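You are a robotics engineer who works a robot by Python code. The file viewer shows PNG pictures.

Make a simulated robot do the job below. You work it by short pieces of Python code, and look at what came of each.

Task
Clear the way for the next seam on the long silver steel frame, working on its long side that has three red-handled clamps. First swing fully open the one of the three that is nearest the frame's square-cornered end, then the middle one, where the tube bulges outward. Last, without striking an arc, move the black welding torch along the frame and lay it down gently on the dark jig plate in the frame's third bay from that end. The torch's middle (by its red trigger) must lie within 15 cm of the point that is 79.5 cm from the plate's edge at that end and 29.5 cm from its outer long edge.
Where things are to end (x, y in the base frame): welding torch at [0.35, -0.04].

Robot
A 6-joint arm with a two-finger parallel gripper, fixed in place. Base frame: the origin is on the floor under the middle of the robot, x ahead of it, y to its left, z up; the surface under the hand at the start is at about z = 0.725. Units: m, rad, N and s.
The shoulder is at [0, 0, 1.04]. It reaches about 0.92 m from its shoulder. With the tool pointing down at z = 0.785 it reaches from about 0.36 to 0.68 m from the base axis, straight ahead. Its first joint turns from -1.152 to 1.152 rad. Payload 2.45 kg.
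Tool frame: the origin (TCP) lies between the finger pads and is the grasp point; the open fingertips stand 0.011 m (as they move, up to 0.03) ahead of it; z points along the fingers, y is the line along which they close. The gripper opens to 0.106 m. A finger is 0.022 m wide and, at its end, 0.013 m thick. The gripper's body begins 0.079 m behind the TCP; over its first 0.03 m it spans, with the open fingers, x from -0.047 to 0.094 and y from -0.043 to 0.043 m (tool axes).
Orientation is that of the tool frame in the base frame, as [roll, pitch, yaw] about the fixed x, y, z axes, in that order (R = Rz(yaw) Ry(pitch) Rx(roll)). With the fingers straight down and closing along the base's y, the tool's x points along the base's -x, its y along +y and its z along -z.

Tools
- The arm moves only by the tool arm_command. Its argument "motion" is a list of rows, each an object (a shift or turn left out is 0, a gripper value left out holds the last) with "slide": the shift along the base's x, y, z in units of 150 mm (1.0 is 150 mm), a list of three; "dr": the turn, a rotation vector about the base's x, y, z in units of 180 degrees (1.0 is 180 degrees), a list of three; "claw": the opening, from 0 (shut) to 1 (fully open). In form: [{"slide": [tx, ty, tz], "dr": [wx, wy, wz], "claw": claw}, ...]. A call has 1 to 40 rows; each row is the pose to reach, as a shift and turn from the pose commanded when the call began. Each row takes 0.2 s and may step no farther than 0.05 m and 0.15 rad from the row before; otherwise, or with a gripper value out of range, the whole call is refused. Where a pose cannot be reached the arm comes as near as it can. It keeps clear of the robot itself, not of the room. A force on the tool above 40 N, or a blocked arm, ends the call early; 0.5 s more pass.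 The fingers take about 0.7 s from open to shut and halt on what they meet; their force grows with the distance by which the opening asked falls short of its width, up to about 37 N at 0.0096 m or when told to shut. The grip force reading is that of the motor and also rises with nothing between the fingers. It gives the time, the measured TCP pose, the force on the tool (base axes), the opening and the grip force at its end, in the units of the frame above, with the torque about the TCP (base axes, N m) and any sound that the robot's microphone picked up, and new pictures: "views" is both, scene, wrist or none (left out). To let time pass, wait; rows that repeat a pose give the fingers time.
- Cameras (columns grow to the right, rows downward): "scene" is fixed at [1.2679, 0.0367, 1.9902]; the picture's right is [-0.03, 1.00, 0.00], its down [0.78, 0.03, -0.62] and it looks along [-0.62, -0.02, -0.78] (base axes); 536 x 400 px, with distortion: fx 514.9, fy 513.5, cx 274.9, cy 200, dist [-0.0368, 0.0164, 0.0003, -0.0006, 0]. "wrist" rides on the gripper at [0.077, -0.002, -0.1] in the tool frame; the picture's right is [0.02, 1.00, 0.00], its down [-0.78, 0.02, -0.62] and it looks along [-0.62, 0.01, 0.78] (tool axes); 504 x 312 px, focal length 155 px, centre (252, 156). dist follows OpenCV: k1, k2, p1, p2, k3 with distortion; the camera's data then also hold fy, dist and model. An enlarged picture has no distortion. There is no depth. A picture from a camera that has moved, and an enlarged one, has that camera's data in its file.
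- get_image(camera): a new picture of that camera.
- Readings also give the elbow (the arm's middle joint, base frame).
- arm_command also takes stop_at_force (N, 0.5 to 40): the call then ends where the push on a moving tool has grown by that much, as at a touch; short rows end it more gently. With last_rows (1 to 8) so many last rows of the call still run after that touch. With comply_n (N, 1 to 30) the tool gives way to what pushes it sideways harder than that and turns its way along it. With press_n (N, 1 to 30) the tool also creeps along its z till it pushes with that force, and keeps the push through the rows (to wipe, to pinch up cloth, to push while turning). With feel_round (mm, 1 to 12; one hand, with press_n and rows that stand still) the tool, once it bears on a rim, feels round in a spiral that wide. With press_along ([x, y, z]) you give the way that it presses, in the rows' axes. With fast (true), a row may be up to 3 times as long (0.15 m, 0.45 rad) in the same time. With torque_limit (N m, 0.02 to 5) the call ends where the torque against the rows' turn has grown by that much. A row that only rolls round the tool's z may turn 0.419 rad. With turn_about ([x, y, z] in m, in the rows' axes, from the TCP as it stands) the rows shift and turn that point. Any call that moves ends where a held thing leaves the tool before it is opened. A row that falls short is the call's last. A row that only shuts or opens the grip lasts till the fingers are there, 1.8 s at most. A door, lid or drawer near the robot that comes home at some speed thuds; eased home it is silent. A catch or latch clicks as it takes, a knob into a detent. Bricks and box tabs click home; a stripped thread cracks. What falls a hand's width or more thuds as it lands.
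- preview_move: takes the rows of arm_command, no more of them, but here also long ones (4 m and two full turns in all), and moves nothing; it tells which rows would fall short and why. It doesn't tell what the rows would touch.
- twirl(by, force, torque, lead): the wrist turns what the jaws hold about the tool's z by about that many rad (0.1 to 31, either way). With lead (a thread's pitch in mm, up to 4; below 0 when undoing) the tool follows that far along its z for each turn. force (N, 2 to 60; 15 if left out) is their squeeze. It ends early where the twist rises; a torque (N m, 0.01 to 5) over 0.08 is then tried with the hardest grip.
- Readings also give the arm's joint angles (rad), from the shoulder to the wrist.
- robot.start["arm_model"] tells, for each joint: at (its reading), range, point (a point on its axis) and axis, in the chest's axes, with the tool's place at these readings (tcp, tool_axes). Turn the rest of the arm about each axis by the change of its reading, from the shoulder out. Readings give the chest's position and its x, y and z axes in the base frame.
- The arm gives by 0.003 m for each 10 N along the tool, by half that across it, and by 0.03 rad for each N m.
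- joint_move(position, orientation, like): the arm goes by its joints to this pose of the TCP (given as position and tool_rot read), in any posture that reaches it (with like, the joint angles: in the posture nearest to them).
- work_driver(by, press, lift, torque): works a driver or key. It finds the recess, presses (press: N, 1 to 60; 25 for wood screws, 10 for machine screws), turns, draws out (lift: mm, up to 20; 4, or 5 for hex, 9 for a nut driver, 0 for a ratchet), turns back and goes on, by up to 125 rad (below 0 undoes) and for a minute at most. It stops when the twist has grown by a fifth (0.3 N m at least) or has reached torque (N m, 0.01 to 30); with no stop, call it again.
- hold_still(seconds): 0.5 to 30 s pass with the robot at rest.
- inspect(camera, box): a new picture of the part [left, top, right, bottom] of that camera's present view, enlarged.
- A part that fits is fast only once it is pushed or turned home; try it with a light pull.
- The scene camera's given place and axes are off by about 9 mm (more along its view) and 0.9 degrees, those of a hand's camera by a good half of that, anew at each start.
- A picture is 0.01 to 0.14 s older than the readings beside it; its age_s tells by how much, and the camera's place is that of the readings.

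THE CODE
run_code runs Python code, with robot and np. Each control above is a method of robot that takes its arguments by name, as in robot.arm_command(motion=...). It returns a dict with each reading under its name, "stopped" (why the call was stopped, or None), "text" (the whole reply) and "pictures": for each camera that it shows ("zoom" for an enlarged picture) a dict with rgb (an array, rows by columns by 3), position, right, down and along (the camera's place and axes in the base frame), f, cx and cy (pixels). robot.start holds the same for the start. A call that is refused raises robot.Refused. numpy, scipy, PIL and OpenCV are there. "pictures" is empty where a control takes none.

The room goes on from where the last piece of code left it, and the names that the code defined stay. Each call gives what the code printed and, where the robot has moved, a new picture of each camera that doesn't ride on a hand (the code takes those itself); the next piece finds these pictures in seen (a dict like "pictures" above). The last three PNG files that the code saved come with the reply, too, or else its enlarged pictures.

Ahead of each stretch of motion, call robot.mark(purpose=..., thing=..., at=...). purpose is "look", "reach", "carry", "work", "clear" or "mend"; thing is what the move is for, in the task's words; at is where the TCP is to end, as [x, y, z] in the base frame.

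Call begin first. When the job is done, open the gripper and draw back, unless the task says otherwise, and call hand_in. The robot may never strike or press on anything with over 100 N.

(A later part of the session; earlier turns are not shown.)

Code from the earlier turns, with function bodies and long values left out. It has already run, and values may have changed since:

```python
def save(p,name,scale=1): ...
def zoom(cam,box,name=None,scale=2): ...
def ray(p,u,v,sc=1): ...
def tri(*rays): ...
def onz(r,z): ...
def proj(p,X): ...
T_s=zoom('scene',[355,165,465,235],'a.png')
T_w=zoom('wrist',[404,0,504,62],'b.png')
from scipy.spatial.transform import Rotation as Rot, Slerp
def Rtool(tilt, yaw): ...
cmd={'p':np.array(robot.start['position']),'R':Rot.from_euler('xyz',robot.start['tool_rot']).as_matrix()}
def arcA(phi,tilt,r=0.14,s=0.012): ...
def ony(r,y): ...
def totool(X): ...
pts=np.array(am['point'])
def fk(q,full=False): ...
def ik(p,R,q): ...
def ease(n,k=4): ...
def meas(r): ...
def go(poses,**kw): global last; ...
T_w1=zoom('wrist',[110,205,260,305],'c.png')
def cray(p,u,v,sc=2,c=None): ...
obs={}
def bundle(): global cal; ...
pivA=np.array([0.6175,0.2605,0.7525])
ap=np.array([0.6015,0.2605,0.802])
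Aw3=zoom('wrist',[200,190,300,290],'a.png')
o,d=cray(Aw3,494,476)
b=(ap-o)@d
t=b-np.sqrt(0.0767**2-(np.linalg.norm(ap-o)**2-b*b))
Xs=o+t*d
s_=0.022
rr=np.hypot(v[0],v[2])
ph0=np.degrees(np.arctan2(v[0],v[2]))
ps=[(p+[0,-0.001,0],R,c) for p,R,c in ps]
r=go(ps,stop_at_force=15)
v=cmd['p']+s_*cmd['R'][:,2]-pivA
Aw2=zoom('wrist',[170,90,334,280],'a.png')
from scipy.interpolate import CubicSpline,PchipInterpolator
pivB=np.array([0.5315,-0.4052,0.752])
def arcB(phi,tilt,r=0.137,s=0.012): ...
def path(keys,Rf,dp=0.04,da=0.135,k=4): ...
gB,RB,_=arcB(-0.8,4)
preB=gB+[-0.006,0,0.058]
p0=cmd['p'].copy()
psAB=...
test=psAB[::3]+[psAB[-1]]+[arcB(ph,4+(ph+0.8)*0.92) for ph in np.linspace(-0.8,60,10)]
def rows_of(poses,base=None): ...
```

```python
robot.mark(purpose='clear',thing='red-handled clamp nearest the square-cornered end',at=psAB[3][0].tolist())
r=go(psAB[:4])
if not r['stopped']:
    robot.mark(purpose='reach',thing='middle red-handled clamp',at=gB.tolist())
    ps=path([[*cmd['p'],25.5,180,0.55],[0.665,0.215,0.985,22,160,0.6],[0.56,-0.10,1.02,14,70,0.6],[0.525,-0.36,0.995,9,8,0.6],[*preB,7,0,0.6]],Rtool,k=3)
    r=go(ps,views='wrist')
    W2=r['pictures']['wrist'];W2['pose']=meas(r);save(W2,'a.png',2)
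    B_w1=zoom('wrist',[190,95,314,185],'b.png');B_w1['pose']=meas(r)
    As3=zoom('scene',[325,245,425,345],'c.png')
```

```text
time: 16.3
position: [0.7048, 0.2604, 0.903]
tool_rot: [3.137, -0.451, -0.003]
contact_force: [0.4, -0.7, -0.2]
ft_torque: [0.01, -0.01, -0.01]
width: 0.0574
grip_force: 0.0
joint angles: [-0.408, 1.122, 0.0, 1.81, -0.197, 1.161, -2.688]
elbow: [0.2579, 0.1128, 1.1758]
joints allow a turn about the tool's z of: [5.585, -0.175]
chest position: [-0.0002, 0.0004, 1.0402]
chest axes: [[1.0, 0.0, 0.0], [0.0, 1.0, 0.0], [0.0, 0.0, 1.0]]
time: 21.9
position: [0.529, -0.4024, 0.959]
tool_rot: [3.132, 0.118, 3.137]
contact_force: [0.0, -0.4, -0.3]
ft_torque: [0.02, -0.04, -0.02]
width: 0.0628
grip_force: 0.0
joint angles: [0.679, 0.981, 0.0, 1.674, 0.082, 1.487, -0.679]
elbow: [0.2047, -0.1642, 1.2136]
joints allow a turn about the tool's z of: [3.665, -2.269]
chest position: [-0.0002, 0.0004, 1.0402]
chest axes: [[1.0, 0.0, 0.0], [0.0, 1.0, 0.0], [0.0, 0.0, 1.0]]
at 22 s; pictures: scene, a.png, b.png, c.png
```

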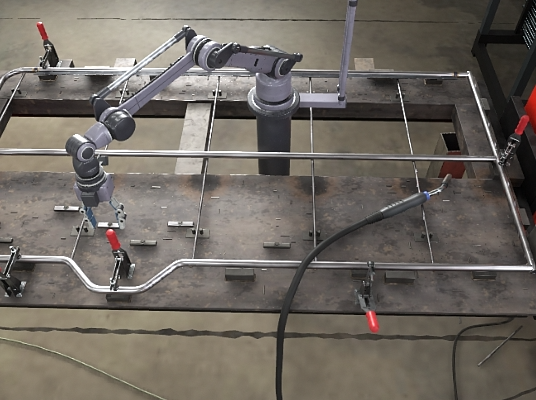

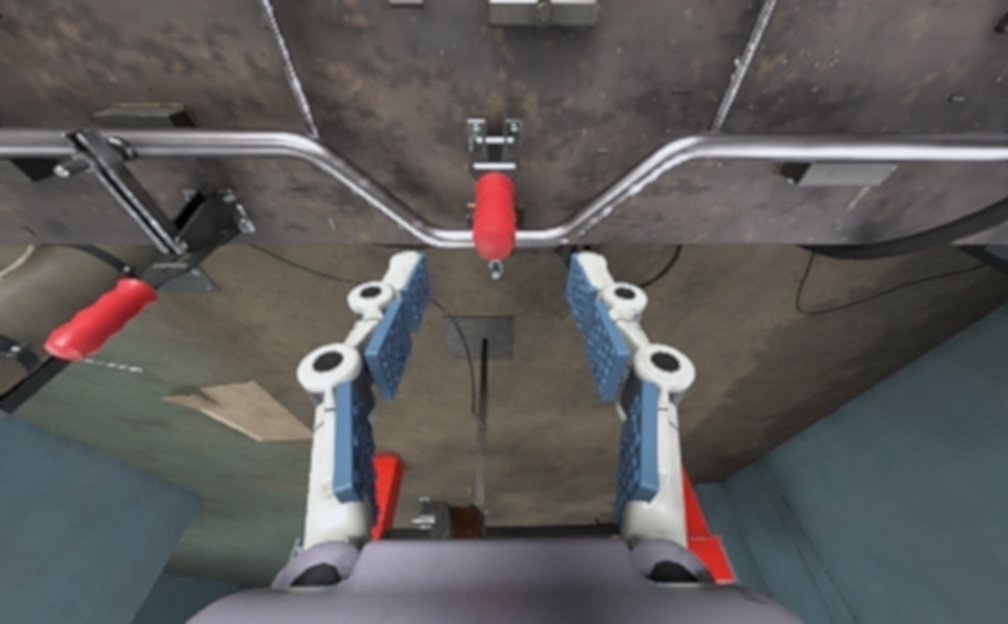

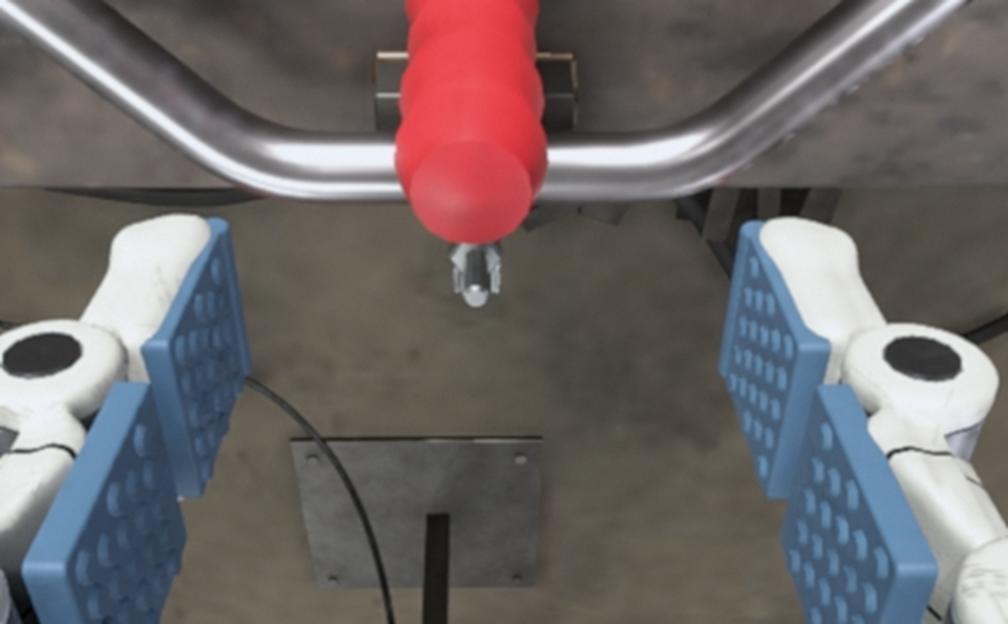

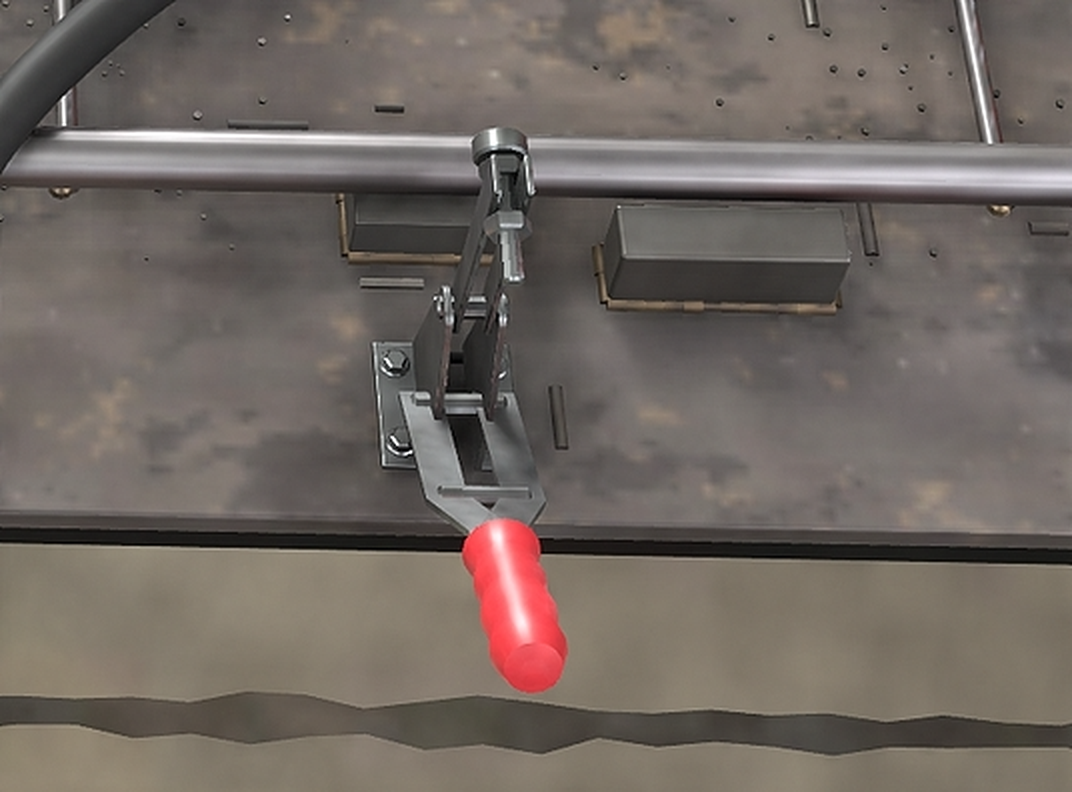

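```python
obs['Btop'].append((B_w1,471,192,2))
PX=bundle()
for k in PX:
    if k[0]=='B' or k=='Atop': print(k,PX[k])
print(onz(cray(B_w1,471,192),PX['Btop'][2]))
top=PX['Btop']
assert np.linalg.norm(top-[0.5336,-0.4044,0.9126])<0.006
pivB=np.array([top[0]-0.0022,top[1]-0.0005,top[2]-0.160])
gB,RB,_=arcB(-0.8,4);p0=cmd['p'].copy()
ps=[(p0+(gB-p0)*t,Rtool(7-3*t,0),0.6-0.18*t) for t in ease(7,3)]+[(gB,RB,0.0)]
robot.mark(purpose='reach',thing='middle red-handled clamp',at=gB.tolist())
r=go(ps)
zoom('wrist',[170,50,334,200],'a.png');zoom('scene',[60,195,180,305],'b.png');
```

```text
rms 0.4804574208212323 [-0.0019  0.0042  0.002  -0.005  -0.0067 -0.0085 -0.0029  0.0022  0.0032
 -0.0079  0.0039  0.0104] [ 0.0118  0.0657 -0.0243  0.0115  0.0665 -0.0563  0.0128  0.0443 -0.0087]
Atop [0.6164 0.2602 0.9102]
Btop [ 0.5324 -0.4055  0.9098]
Bc-+ [ 0.5188 -0.3816  0.7292]
Bc++ [ 0.5659 -0.3815  0.7296]
Buppin- [ 0.5302 -0.4214  0.8093]
Buppin+ [ 0.53   -0.3922  0.8094]
Blowpin+ [ 0.53   -0.3914  0.7501]
Barmpiv+ [ 0.5451 -0.3948  0.7955]
Bb-+ [ 0.5268 -0.3889  0.7327]
Bb++ [ 0.5569 -0.3885  0.7324]
[ 0.5318 -0.4057  0.9098]
time: 24.0
position: [0.5327, -0.4055, 0.8997]
tool_rot: [3.139, 0.063, 3.137]
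contact_force: [-0.7, -1.3, -0.1]
ft_torque: [-0.06, 0.03, 0.01]
width: 0.0226
grip_force: 37.0
joint angles: [0.665, 1.089, 0.0, 1.778, 0.042, 1.524, -0.661]
elbow: [0.22, -0.1717, 1.1864]
joints allow a turn about the tool's z of: [3.665, -2.269]
chest position: [-0.0002, 0.0004, 1.0402]
chest axes: [[1.0, 0.0, 0.0], [0.0, 1.0, 0.0], [0.0, 0.0, 1.0]]
at 24 s; pictures: scene, a.png, b.png
```

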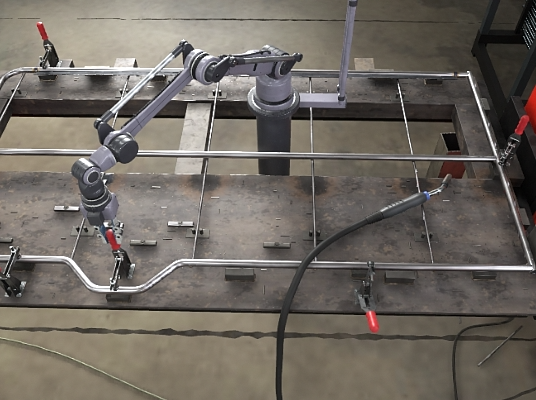

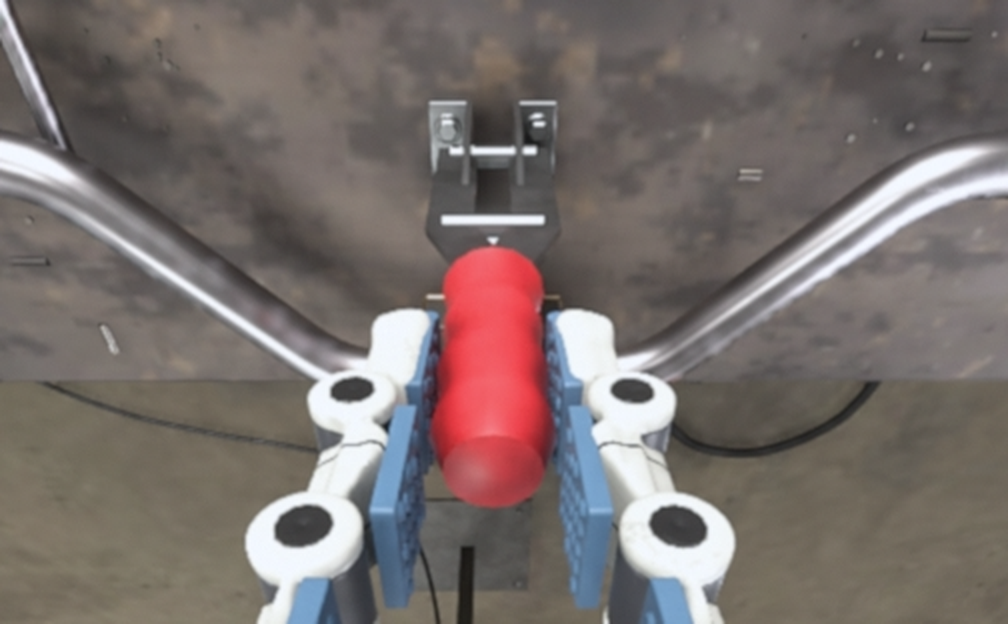

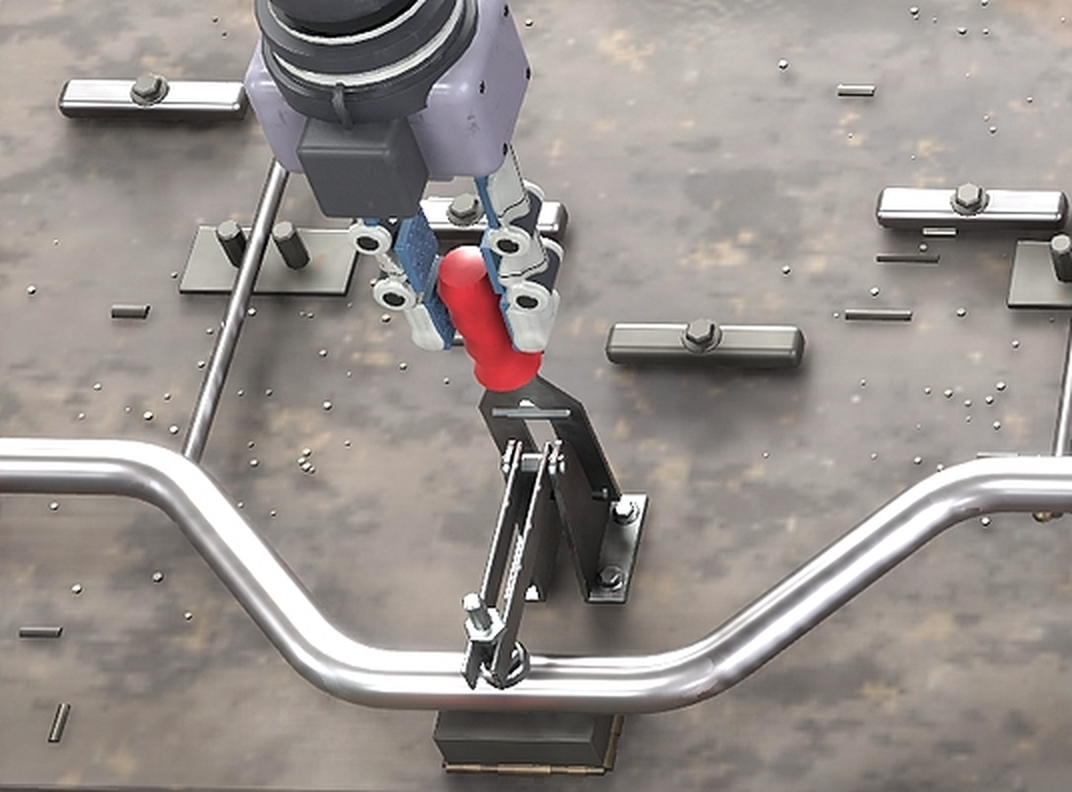

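```python
tB=lambda ph:4+(ph+0.8)*0.92
ps=[arcB(ph,tB(ph)) for ph in -0.8+49.8*ease(15,3)]
ps2=[arcB(ph,tB(min(ph,58))) for ph in np.arange(50.3,66,1.3)]
print(robot.preview_move(motion=rows_of(ps+ps2))['text'])
robot.mark(purpose='work',thing='middle red-handled clamp',at=arcB(56.5,tB(56.5))[0].tolist())
r=go(ps)
if not r['stopped'] and np.linalg.norm(r['contact_force'])<15:
    r=go(ps2,stop_at_force=14)
v=cmd['p']+0.012*cmd['R'][:,2]-pivB;print(np.hypot(v[0],v[2]),np.degrees(np.arctan2(-v[0],v[2])))
Bw2=zoom('wrist',[140,50,364,250],'a.png');Bw2['pose']=meas(r);Bs2=zoom('scene',[60,195,180,305],'b.png');
```

```text
every row is in reach
time: 27.4
position: [0.4193, -0.4065, 0.8485]
tool_rot: [3.137, 0.874, 3.139]
contact_force: [-2.5, 0.0, 3.6]
ft_torque: [-0.07, -0.15, -0.03]
width: 0.0226
grip_force: 36.6
joint angles: [1.026, 0.852, 0.0, 2.637, 0.798, 1.162, -1.199]
elbow: [0.1211, -0.2007, 1.2481]
joints allow a turn about the tool's z of: [4.189, -1.745]
chest position: [-0.0003, 0.0004, 1.0402]
chest axes: [[1.0, 0.0, 0.0001], [0.0, 1.0, 0.0], [-0.0001, 0.0, 1.0]]
time: 29.7
position: [0.4056, -0.4048, 0.8317]
tool_rot: [-3.141, 1.017, -3.139]
contact_force: [0.9, -4.1, -0.5]
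ft_torque: [-0.03, -0.09, -0.07]
width: 0.0226
grip_force: 36.7
joint angles: [1.086, 0.958, 0.0, 2.777, 0.962, 1.162, -1.302]
elbow: [0.1201, -0.2274, 1.219]
joints allow a turn about the tool's z of: [4.189, -1.571]
chest position: [-0.0002, 0.0003, 1.0402]
chest axes: [[1.0, 0.0, 0.0], [0.0, 1.0, 0.0001], [0.0, -0.0001, 1.0]]
stopped in row 9: the force on the tool changed by as much as was asked; the commanded pose now lies on the row's line, as far along as the tool got
0.13714839155253578 56.553174569380666
at 30 s; pictures: scene, a.png, b.png
```

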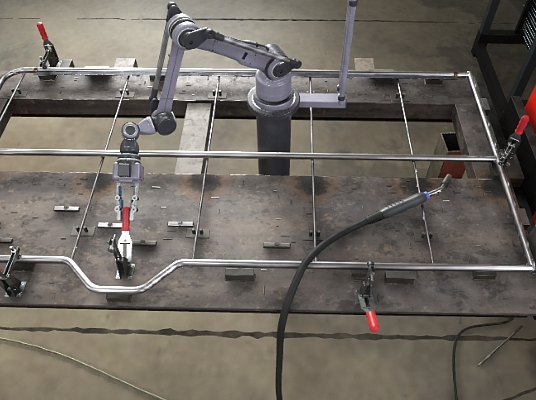

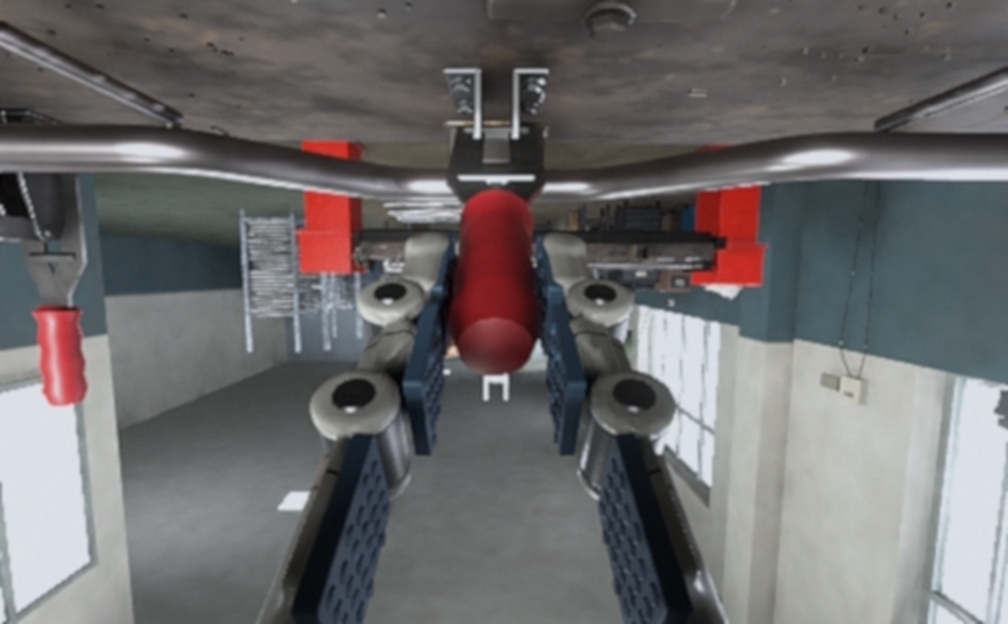

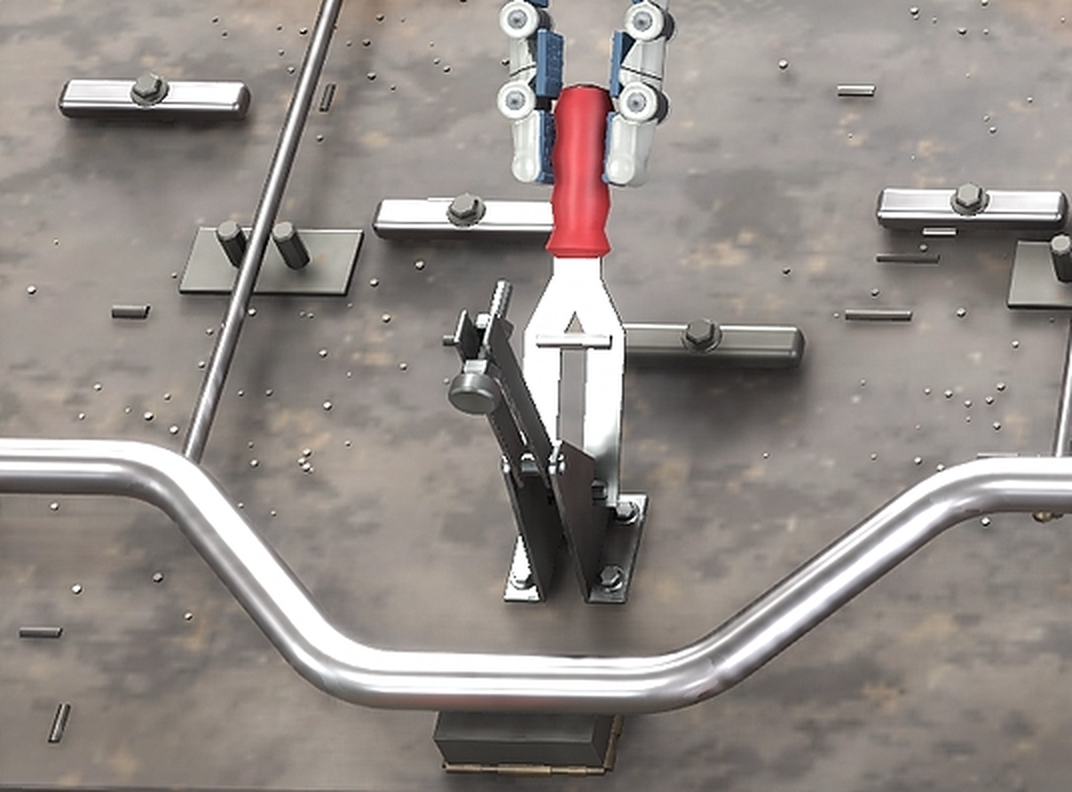

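```python
ring,e=tri(cray(T_s,697,352),cray(T_w1,274,428));print('ring',ring,e)
rear,e=tri(cray(T_s,253,538),cray(T_w1,703,238),cray(T_w,590,328));print('rear',rear,e)
boot,e=tri(cray(T_s,110,598),cray(T_w1,826,175),cray(T_w,268,440));print('boot',boot,e)
print('screw',PX['screw'],[PX['w%d'%i][2] for i in range(1,8)])
u=(ring-rear)/np.linalg.norm(ring-rear);print(u,np.linalg.norm(ring-rear))
v=PX['screw']-rear;print('screw off axis',v@u,v-(v@u)*u)
for z in (0.73,0.74,0.75,0.76): print(z,'tip',onz(cray(T_s,922,152),z),'noz base',onz(cray(T_s,870,247),z))
Bay=zoom('scene',[190,145,350,315],'a.png',2.4)
T_s2=zoom('scene',[395,168,460,216],'b.png')
Cab=zoom('scene',[230,170,460,400],'c.png')
```

```text
ring [0.2946 0.4688 0.7817] [0.0021, 0.0021]
rear [0.3454 0.3296 0.7543] [0.0009, 0.0009, 0.0015]
boot [0.3644 0.285  0.7459] [0.0002, 0.0002, 0.0]
screw [0.3299 0.3379 0.7663] [np.float64(0.7280848033968811), np.float64(0.728122944410391), np.float64(0.7291135042550364), np.float64(0.7305201364322462), np.float64(0.7282576514814291), np.float64(0.7285868639819152), np.float64(0.7290970196862183)]
[-0.3372  0.9237  0.182 ] 0.15062008157114878
screw off axis 0.015059819676045902 [-0.0105 -0.0056  0.0093]
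0.73 tip [0.1632 0.5751 0.73  ] noz base [0.205  0.5503 0.73  ]
0.74 tip [0.1719 0.5708 0.74  ] noz base [0.2134 0.5463 0.74  ]
0.75 tip [0.1806 0.5666 0.75  ] noz base [0.2218 0.5423 0.75  ]
0.76 tip [0.1894 0.5624 0.76  ] noz base [0.2302 0.5382 0.76  ]
at 30 s; pictures: a.png, b.png, c.png
```

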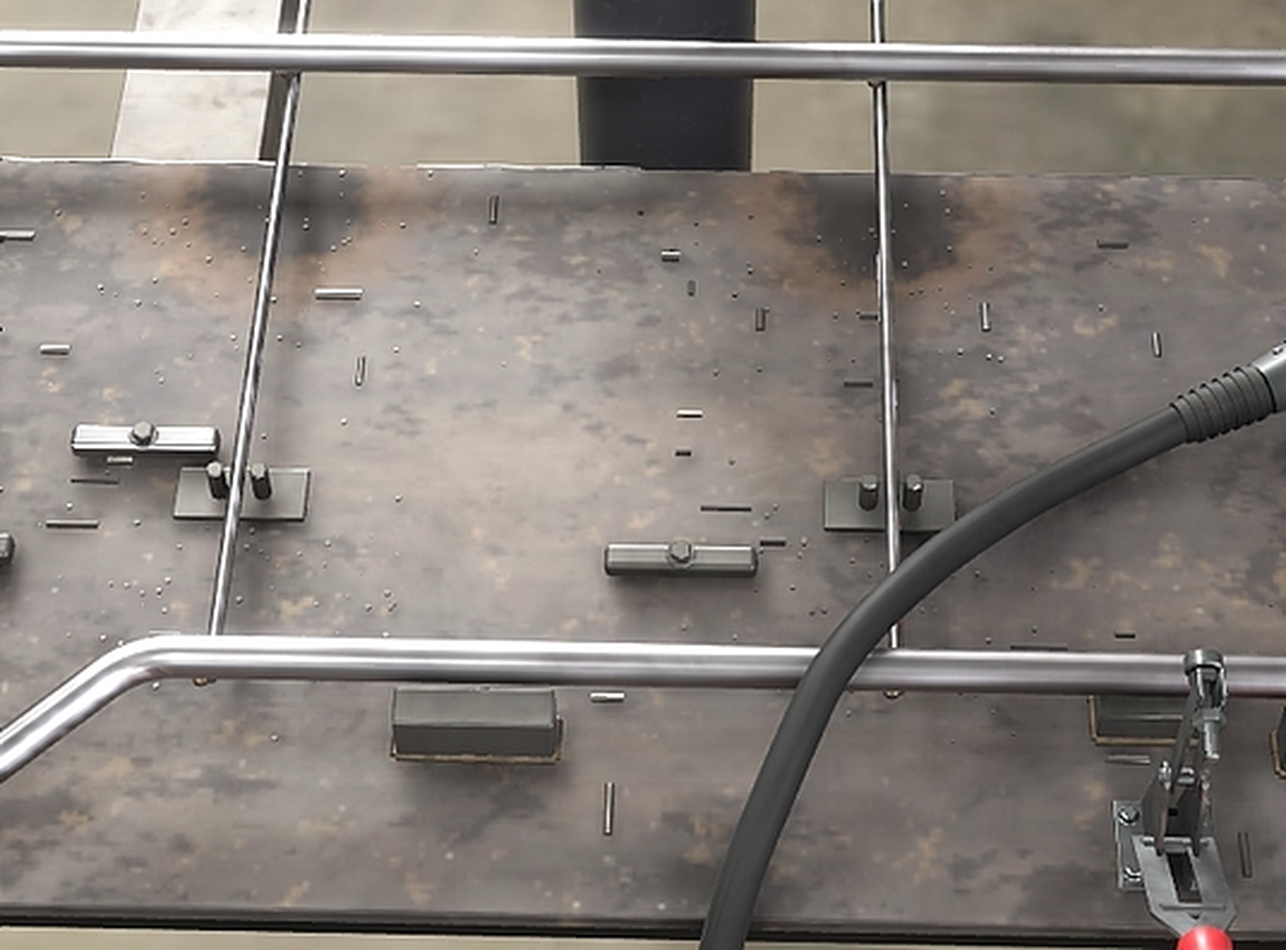

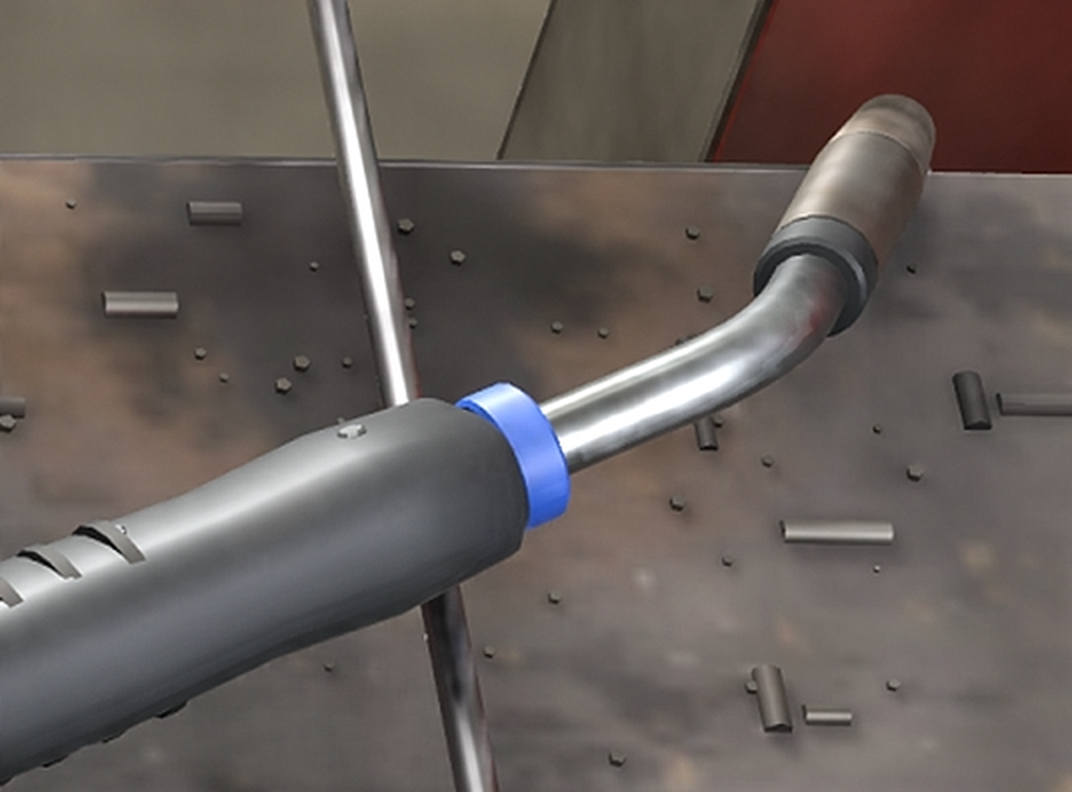

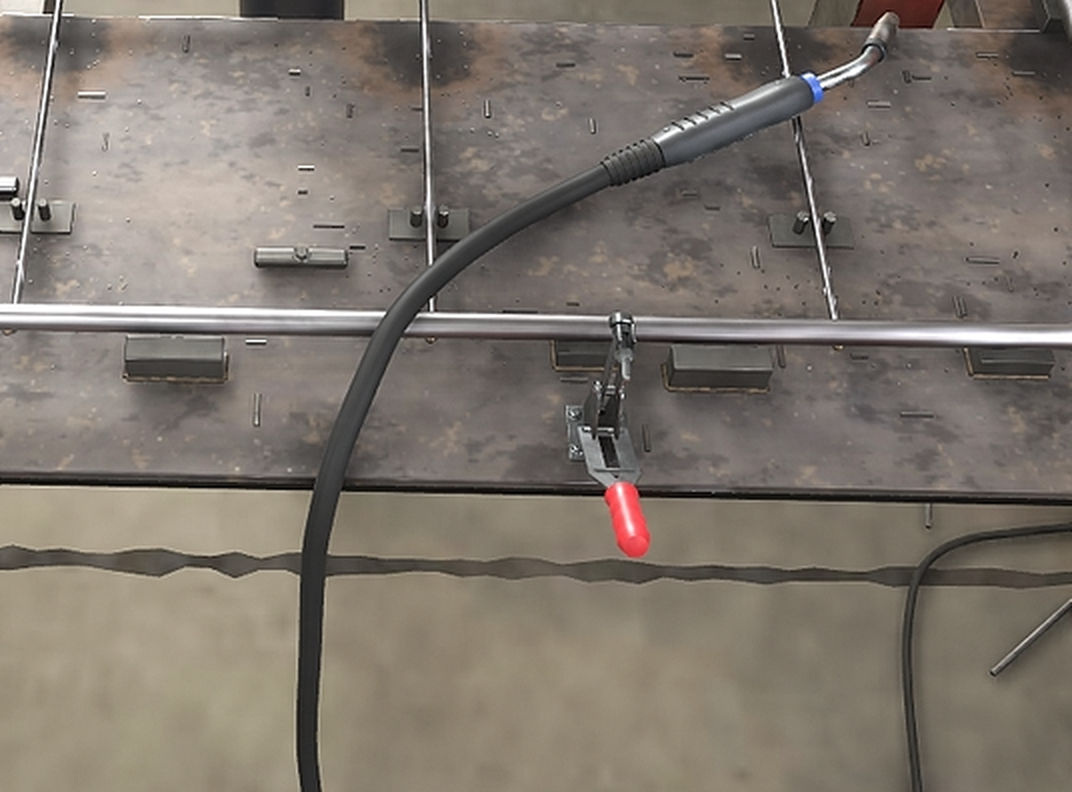

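```python
for nm,uv,z in [('inner edge',(600,168),0.727),('rod3 in',(288,100),0.755),('rod3 out',(216,630),0.755),('rod2 in',(879,100),0.755),('rod2 out',(895,640),0.755),('tube',(550,663),0.767),('mid tube',(550,57),0.767),('bar l',(605,555),0.737),('bar r',(757,557),0.737),('outer edge',(500,912),0.727)]:
    print(nm,onz(cray(Bay,*uv,2.4),z))
def RT(head,pitch,roll):
    # tool x along the torch (toward nozzle); roll>0 leans the fingers to the torch's right (outward)
    return Rot.from_euler('ZYX',[head,-pitch,-roll],degrees=True).as_matrix()@np.diag([1.,-1,-1])
def RTinv(R):
    h,p,r_=Rot.from_matrix(R@np.diag([1.,-1,-1])).as_euler('ZYX',degrees=True);return np.array([h%360,-p,-r_])
head=np.degrees(np.arctan2(u[1],u[0]));pit=np.degrees(np.arcsin(u[2]))
Rg=RT(head,pit,28);print(head,pit,Rg[:,2],RTinv(cmd['R']))
gT=rear+0.053*u-0.016*Rg[:,2];preT=gT-0.065*Rg[:,2]+[0.004,0.004,0.005]
p0=cmd['p'].copy();e0=RTinv(cmd['R'])
psC=[(p0,cmd['R'],0.45)]+path([[*p0,*e0,0.45],[*(p0+[0.002,0,0.03]),180,-54,0,0.5],[*(p0+[0.002,0.002,0.062]),180,-48,0,0.52]],RT,k=2,dp=0.025)
keysT=[[*psC[-1][0],180,-48,0,0.52],[0.415,-0.33,0.925,174,-38,3,0.52],[0.43,0.0,0.93,146,-14,16,0.52],[0.335,0.29,0.885,118,5,25,0.52],[*preT,head,pit-2,27,0.52]]
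psT=path(keysT,RT,k=3)
print(gT,preT,len(psC),len(psT))
print(robot.preview_move(motion=rows_of(psC+psT+[(gT,Rg,None)]))['text'])
```

```text
inner edge [ 0.1736 -0.0336  0.727 ]
rod3 in [ 0.1491 -0.2157  0.755 ]
rod3 out [ 0.5095 -0.2136  0.755 ]
rod2 in [0.1424 0.1283 0.755 ]
rod2 out [0.5081 0.1289 0.755 ]
tube [ 0.5323 -0.0431  0.767 ]
mid tube [ 0.1232 -0.0638  0.767 ]
bar l [ 0.4486 -0.0198  0.737 ]
bar r [0.4482 0.0595 0.737 ]
outer edge [ 0.6477 -0.063   0.727 ]
110.05288875250768 10.484536256572067 [ 0.3859  0.3119 -0.8682] [180.1485 -58.2698  -0.034 ]
[0.3214 0.3736 0.7779] [0.3003 0.3573 0.8393] 5 23
would fall short: row 29 (row 29: joint 3 at its end (1 is at the shoulder); short by 0.009 m and 0.0 rad; no clear posture reaches the last pose from here; it does with the tool turned by [-0.087, 0.244, 0.052] rad about the base axes)
at 30 s; pictures: scene
```

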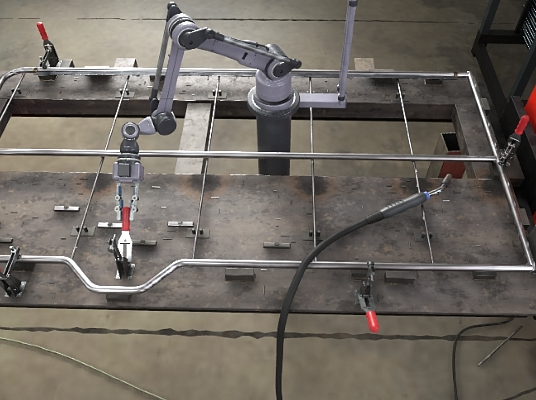

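```python
L1=np.linalg.norm(pts[3]);L2=np.linalg.norm(pts[4]-pts[3])
def ik3(p,R):
    wv=np.array(p)-0.226*R[:,2];q1=-np.arctan2(wv[1],wv[0]);r_=np.hypot(wv[0],wv[1])-0.1;h=wv[2]-1.04;d=np.hypot(r_,h)
    a=np.arctan2(r_,h);q2=a-np.arccos((L1**2+d*d-L2**2)/(2*L1*d));q4=a+np.arccos((L2**2+d*d-L1**2)/(2*L2*d))
    return np.array([q1,q2,q4])
print(ik3(cmd['p'],cmd['R']),last['joint angles'])
for pi_ in (10.5,7,4,0):
    for ro in (20,24,28):
        R=RT(head,pi_,ro);g=rear+0.053*u-0.016*R[:,2]
        R2=RT(130,pi_-pit,ro-38);g2=np.array([0.365,-0.055,0.745])-0.016*R2[:,2]
        print(pi_,ro,ik3(g,R),ik3(g2,R2))
```

```text
[1.0861 0.9573 2.7765] [1.086, 0.958, 0.0, 2.777, 0.962, 1.162, -1.302]
10.5 20 [-0.8674  0.7807  2.8289] [0.0165 0.8383 2.8222]
10.5 24 [-0.8895  0.7891  2.8825] [0.0425 0.8096 2.8442]
10.5 28 [-0.9129  0.8052  2.9386] [0.0705 0.785  2.8684]
7 20 [-0.8961  0.7815  2.804 ] [-0.0092  0.8301  2.849 ]
7 24 [-0.918   0.7888  2.8569] [0.0161 0.8014 2.8723]
7 28 [-0.9409  0.8036  2.9123] [0.0435 0.7771 2.8979]
4 20 [-0.9202  0.7852  2.7839] [-0.032   0.8262  2.8732]
4 24 [-0.9418  0.7916  2.8362] [-0.0075  0.7978  2.8979]
4 28 [-0.9642  0.8053  2.8911] [0.0194 0.774  2.925 ]
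0 20 [-0.9512  0.7945  2.7588] [-0.0635  0.8259  2.9074]
0 24 [-0.9724  0.7996  2.8105] [-0.0402  0.7982  2.9342]
0 28 [-0.9943  0.8118  2.8646] [-0.0142  0.7752  2.9635]
at 30 s; pictures: none, as the robot has not moved
```

```python
Rg=RT(head,8,26)
gT=rear+0.053*u-0.016*Rg[:,2];preT=gT-0.065*Rg[:,2]+[0.002,0.002,0.005]
keysT[-1]=[*preT,head,8,26,0.52]
psT=path(keysT,RT,k=3)
t=robot.preview_move(motion=rows_of(psC+psT+[(gT,Rg,None)]))['text'];print(t)
assert t.startswith('every')
robot.mark(purpose='clear',thing='middle red-handled clamp',at=psC[-1][0].tolist())
r=go(psC)
if not r['stopped']:
    robot.mark(purpose='reach',thing='black welding torch',at=gT.tolist())
    r=go(psT,views='wrist')
    W3=r['pictures']['wrist'];W3['pose']=meas(r);save(W3,'a.png',2)
    T_w3=zoom('wrist',[150,0,354,160],'b.png',2.5);T_w3['pose']=meas(r)
    zoom('scene',[60,195,180,305],'c.png');
```

```text
every row is in reach
time: 32.3
position: [0.4092, -0.403, 0.8947]
tool_rot: [3.135, 0.832, 3.14]
contact_force: [0.2, -0.1, 0.4]
ft_torque: [-0.01, -0.03, 0.01]
width: 0.0544
grip_force: 0.1
joint angles: [1.03, 0.698, 0.0, 2.513, 0.757, 1.185, -1.185]
elbow: [0.1022, -0.1744, 1.2785]
joints allow a turn about the tool's z of: [4.189, -1.745]
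chest position: [-0.0002, 0.0004, 1.0402]
chest axes: [[1.0, 0.0, 0.0], [0.0, 1.0, 0.0], [0.0, 0.0, 1.0]]
time: 37.4
position: [0.3018, 0.3597, 0.8399]
tool_rot: [2.68, -0.144, 1.92]
contact_force: [0.4, -0.3, -0.1]
ft_torque: [0.03, 0.05, 0.01]
width: 0.0544
grip_force: 0.1
joint angles: [-0.939, 0.543, 0.0, 2.761, -0.157, 1.112, 2.229]
elbow: [0.0962, 0.1288, 1.3064]
joints allow a turn about the tool's z of: [0.698, -5.236]
chest position: [-0.0002, 0.0004, 1.0402]
chest axes: [[1.0, 0.0, 0.0], [0.0, 1.0, 0.0], [0.0, 0.0, 1.0]]
at 37 s; pictures: scene, a.png, b.png, c.png
```

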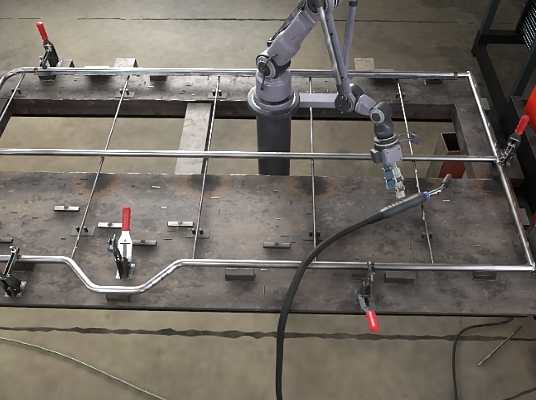

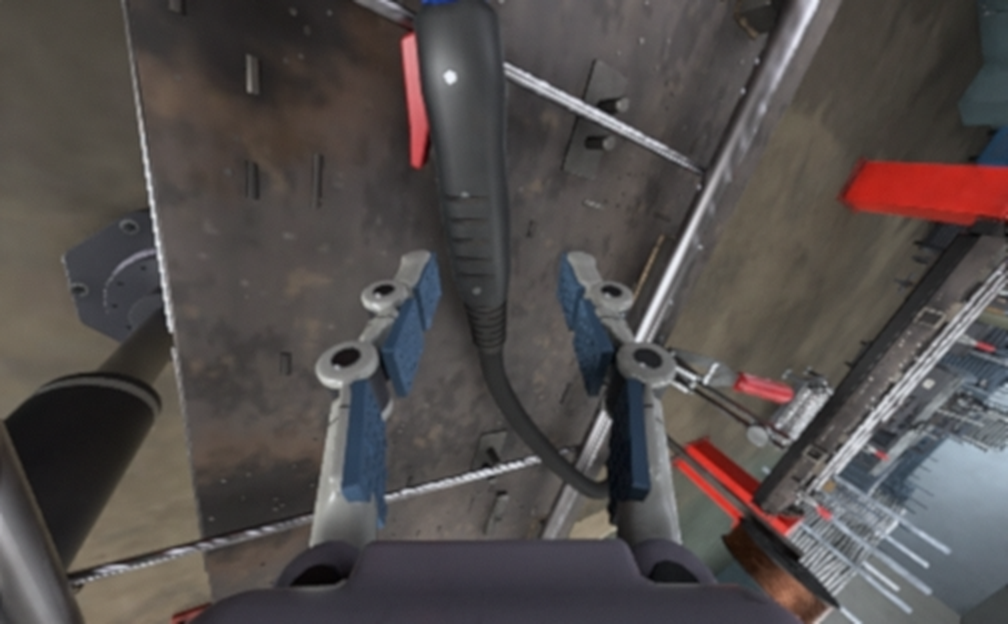

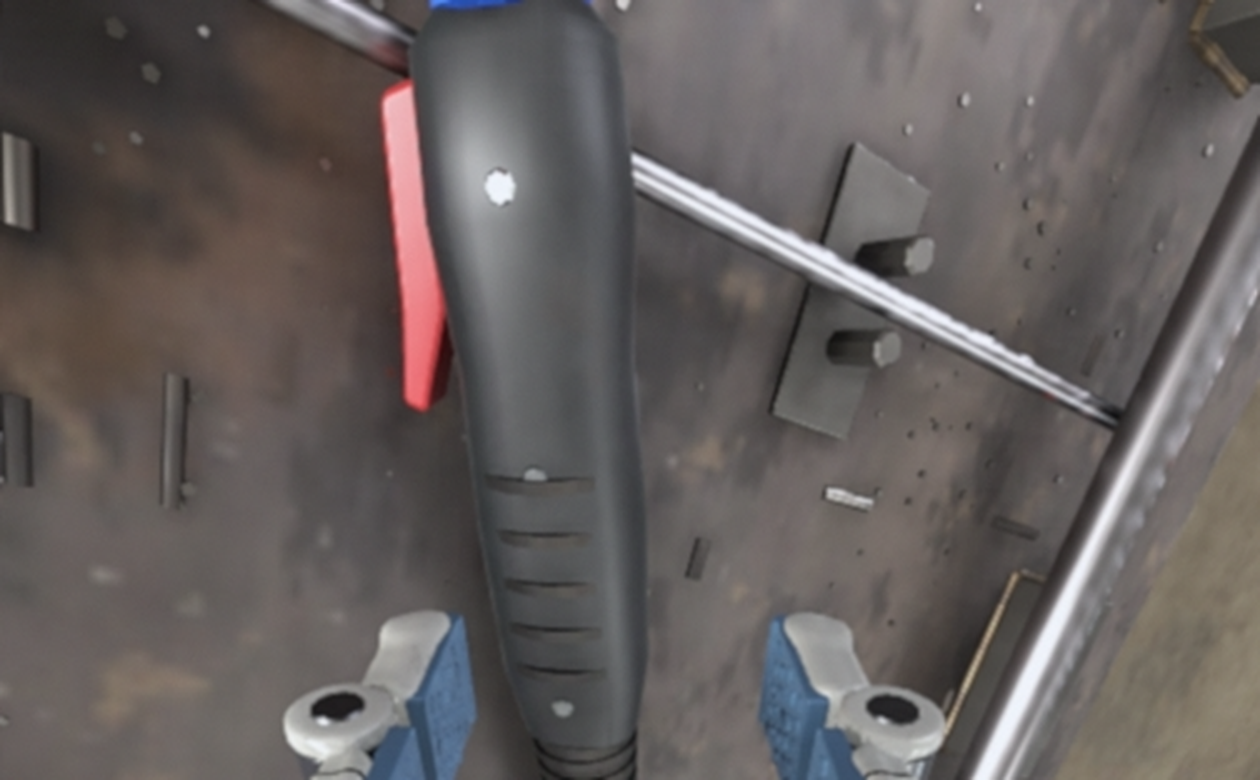

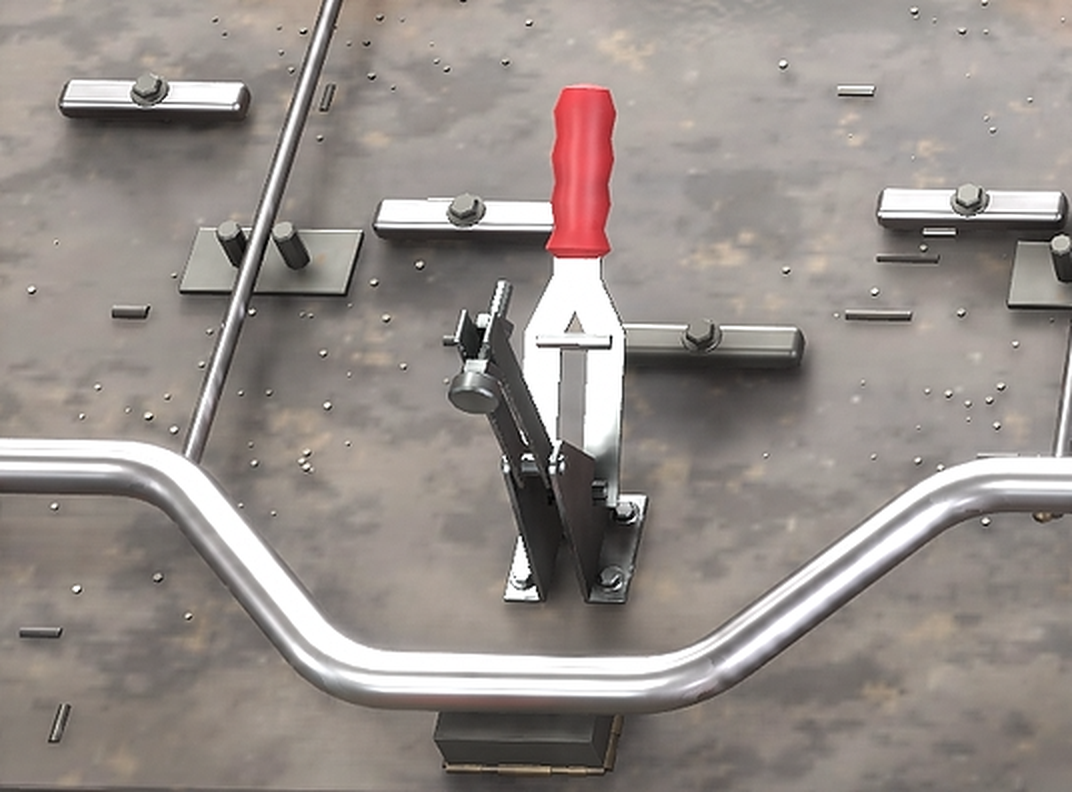

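```python
sf,e=tri(cray(T_w3,499,187,2.5),cray(T_s2,351,431));print('front screw',sf,e)
sm,e=tri(cray(T_w3,535,476,2.5),cray(T_s2,121,529));print('mid screw',sm,e)
sr,e=tri(cray(T_w3,562,709,2.5),*[cray(*o) for o in obs['screw']]);print('rear screw',sr,e)
for a,b in [((174,440),(358,324)),((18,181),(471,263))]:
    print('wire',*tri(cray(T_w3,*a,2.5),cray(T_s,*b)))
def midplane(p,pairs,sc):
    ds=[]
    for a,b in pairs:
        o,d1=cray(p,*a,sc);_,d2=cray(p,*b,sc);d=d1+d2;ds.append(d/np.linalg.norm(d))
    n=np.linalg.svd(np.array(ds))[2][-1];return o,n
os_,ns=midplane(T_s,[((232,495),(277,581)),((430,400),(478,506)),((590,333),(640,442)),((95,565),(123,632))],2)
cs=[]
for y,a,b in [(100,413,622),(300,444,635),(480,472,641),(600,493,647),(700,512,644),(745,533,637)]:
    o,d1=cray(T_w3,a,y,2.5);_,d2=cray(T_w3,b,y,2.5);d=(d1+d2)/np.linalg.norm(d1+d2)
    t=(os_-o)@ns/(d@ns);X=o+t*d;cs.append(X);print(y,X,'width',round(t*np.linalg.norm(d1-d2),4),'s',round((X-rear)@u,4),'tool@grasp',Rg.T@(X-gT))
cs=np.array(cs);u2=np.linalg.svd(cs-cs.mean(0))[2][0];u2*=np.sign(u2[1]);print(u2,np.degrees(np.arctan2(u2[1],u2[0])),np.degrees(np.arcsin(u2[2])))
for S in (sf,sm,sr):
    v=S-cs.mean(0);v-=(v@u2)*u2;print(np.linalg.norm(v),Rg.T@v)
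side=sum(((S-cs.mean(0))-((S-cs.mean(0))@u2)*u2) for S in (sf,sm,sr));side/=np.linalg.norm(side)
for uv in [(385,95),(408,406),(428,410)]:
    o,d=cray(T_w3,*uv,2.5);t=((cs.mean(0)+0.005*side)-o)@side/(d@side);X=o+t*d;print('trigger',X,Rg.T@(X-gT))
```

```text
front screw [0.2867 0.438  0.7805] [0.0, 0.0]
mid screw [0.306  0.3938 0.7749] [0.0005, 0.0005]
rear screw [0.3297 0.338  0.7661] [0.0001, 0.0003, 0.0003, 0.0001]
wire [0.2397 0.3792 0.7281] [0.0005, 0.0005]
wire [0.2138 0.4187 0.7292] [0.0001, 0.0001]
100 [0.291  0.4546 0.7685] width 0.0372 s 0.1363 tool@grasp [ 0.0837 -0.0106  0.0189]
300 [0.3033 0.4264 0.7648] width 0.0388 s 0.1055 tool@grasp [ 0.0528 -0.0086  0.0191]
480 [0.3174 0.393  0.7598] width 0.0395 s 0.0689 tool@grasp [ 0.0162 -0.007   0.0198]
600 [0.3296 0.3648 0.7562] width 0.0399 s 0.0382 tool@grasp [-0.0146 -0.005   0.02  ]
700 [0.3416 0.3358 0.7514] width 0.0378 s 0.0065 tool@grasp [-0.0463 -0.004   0.0209]
745 [0.3483 0.3213 0.7501] width 0.0311 s -0.0094 tool@grasp [-0.0623 -0.0025  0.0206]
[-0.3897  0.912   0.1281] 113.1349605230178 7.359475113715874
0.01720827930051201 [-0.0004 -0.0035 -0.0169]
0.017414542460765712 [-0.0004 -0.0028 -0.0172]
0.016784185654472386 [-0.0004 -0.0033 -0.0164]
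trigger [0.2702 0.4488 0.7588] [ 0.0841 -0.0343  0.0183]
trigger [0.2842 0.3997 0.7473] [ 0.0321 -0.0394  0.0205]
trigger [0.288  0.4001 0.7499] [ 0.0315 -0.0349  0.0196]
at 37 s; pictures: none, as the robot has not moved
```

```python
cT=cs.mean(0)+u2*((gT-cs.mean(0))@u2-0.002)
head=113.1;Rg=RT(head,7.4,24);gT=cT-0.017*Rg[:,2];print(cT,gT,ik3(gT,Rg))
p0=cmd['p'].copy();e0=RTinv(cmd['R'])
ps=path([[*p0,*e0,0.52],[*(gT-0.04*Rg[:,2]),head,7.4,24,0.54],[*gT,head,7.4,24,0.54]],RT,dp=0.012,k=3)
print(len(ps),robot.preview_move(motion=rows_of(ps))['text'])
robot.mark(purpose='reach',thing='black welding torch',at=gT.tolist())
r=go(ps)
z=zoom('wrist',[150,0,354,160],'a.png',2)
if not r['stopped'] and np.linalg.norm(r['contact_force'])<3:
    r=go([(gT,Rg,0.0)])
T_w4=zoom('wrist',[150,0,354,160],'b.png',2.5);T_w4['pose']=meas(r)
T_s4=zoom('scene',[355,165,465,235],'c.png')
```

```text
[0.3246 0.3763 0.7576] [0.319  0.3717 0.773 ] [-0.904   0.8028  2.8903]
9 every row is in reach
time: 39.5
position: [0.319, 0.3733, 0.7722]
tool_rot: [2.718, -0.134, 1.973]
contact_force: [-0.6, 0.0, 0.4]
ft_torque: [-0.02, -0.01, 0.01]
width: 0.0572
grip_force: 0.1
joint angles: [-0.904, 0.808, 0.0, 2.89, -0.099, 1.14, 2.122]
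elbow: [0.1401, 0.176, 1.2548]
joints allow a turn about the tool's z of: [0.873, -5.061]
chest position: [-0.0002, 0.0004, 1.0402]
chest axes: [[1.0, 0.0, 0.0], [0.0, 1.0, 0.0], [0.0, 0.0, 1.0]]
time: 40.5
position: [0.3191, 0.3729, 0.7721]
tool_rot: [2.72, -0.134, 1.976]
contact_force: [0.5, -0.2, 0.2]
mean force: [-0.08, -0.48, -0.06]
ft_torque: [-0.02, -0.03, 0.04]
width: 0.04
grip_force: 37.3
joint angles: [-0.902, 0.808, 0.0, 2.892, -0.098, 1.14, 2.119]
elbow: [0.1401, 0.176, 1.2548]
joints allow a turn about the tool's z of: [0.873, -5.061]
chest position: [-0.0002, 0.0004, 1.0402]
chest axes: [[1.0, 0.0, 0.0], [0.0, 1.0, 0.0], [0.0, 0.0, 1.0]]
at 41 s; pictures: scene, a.png, b.png, c.png
```

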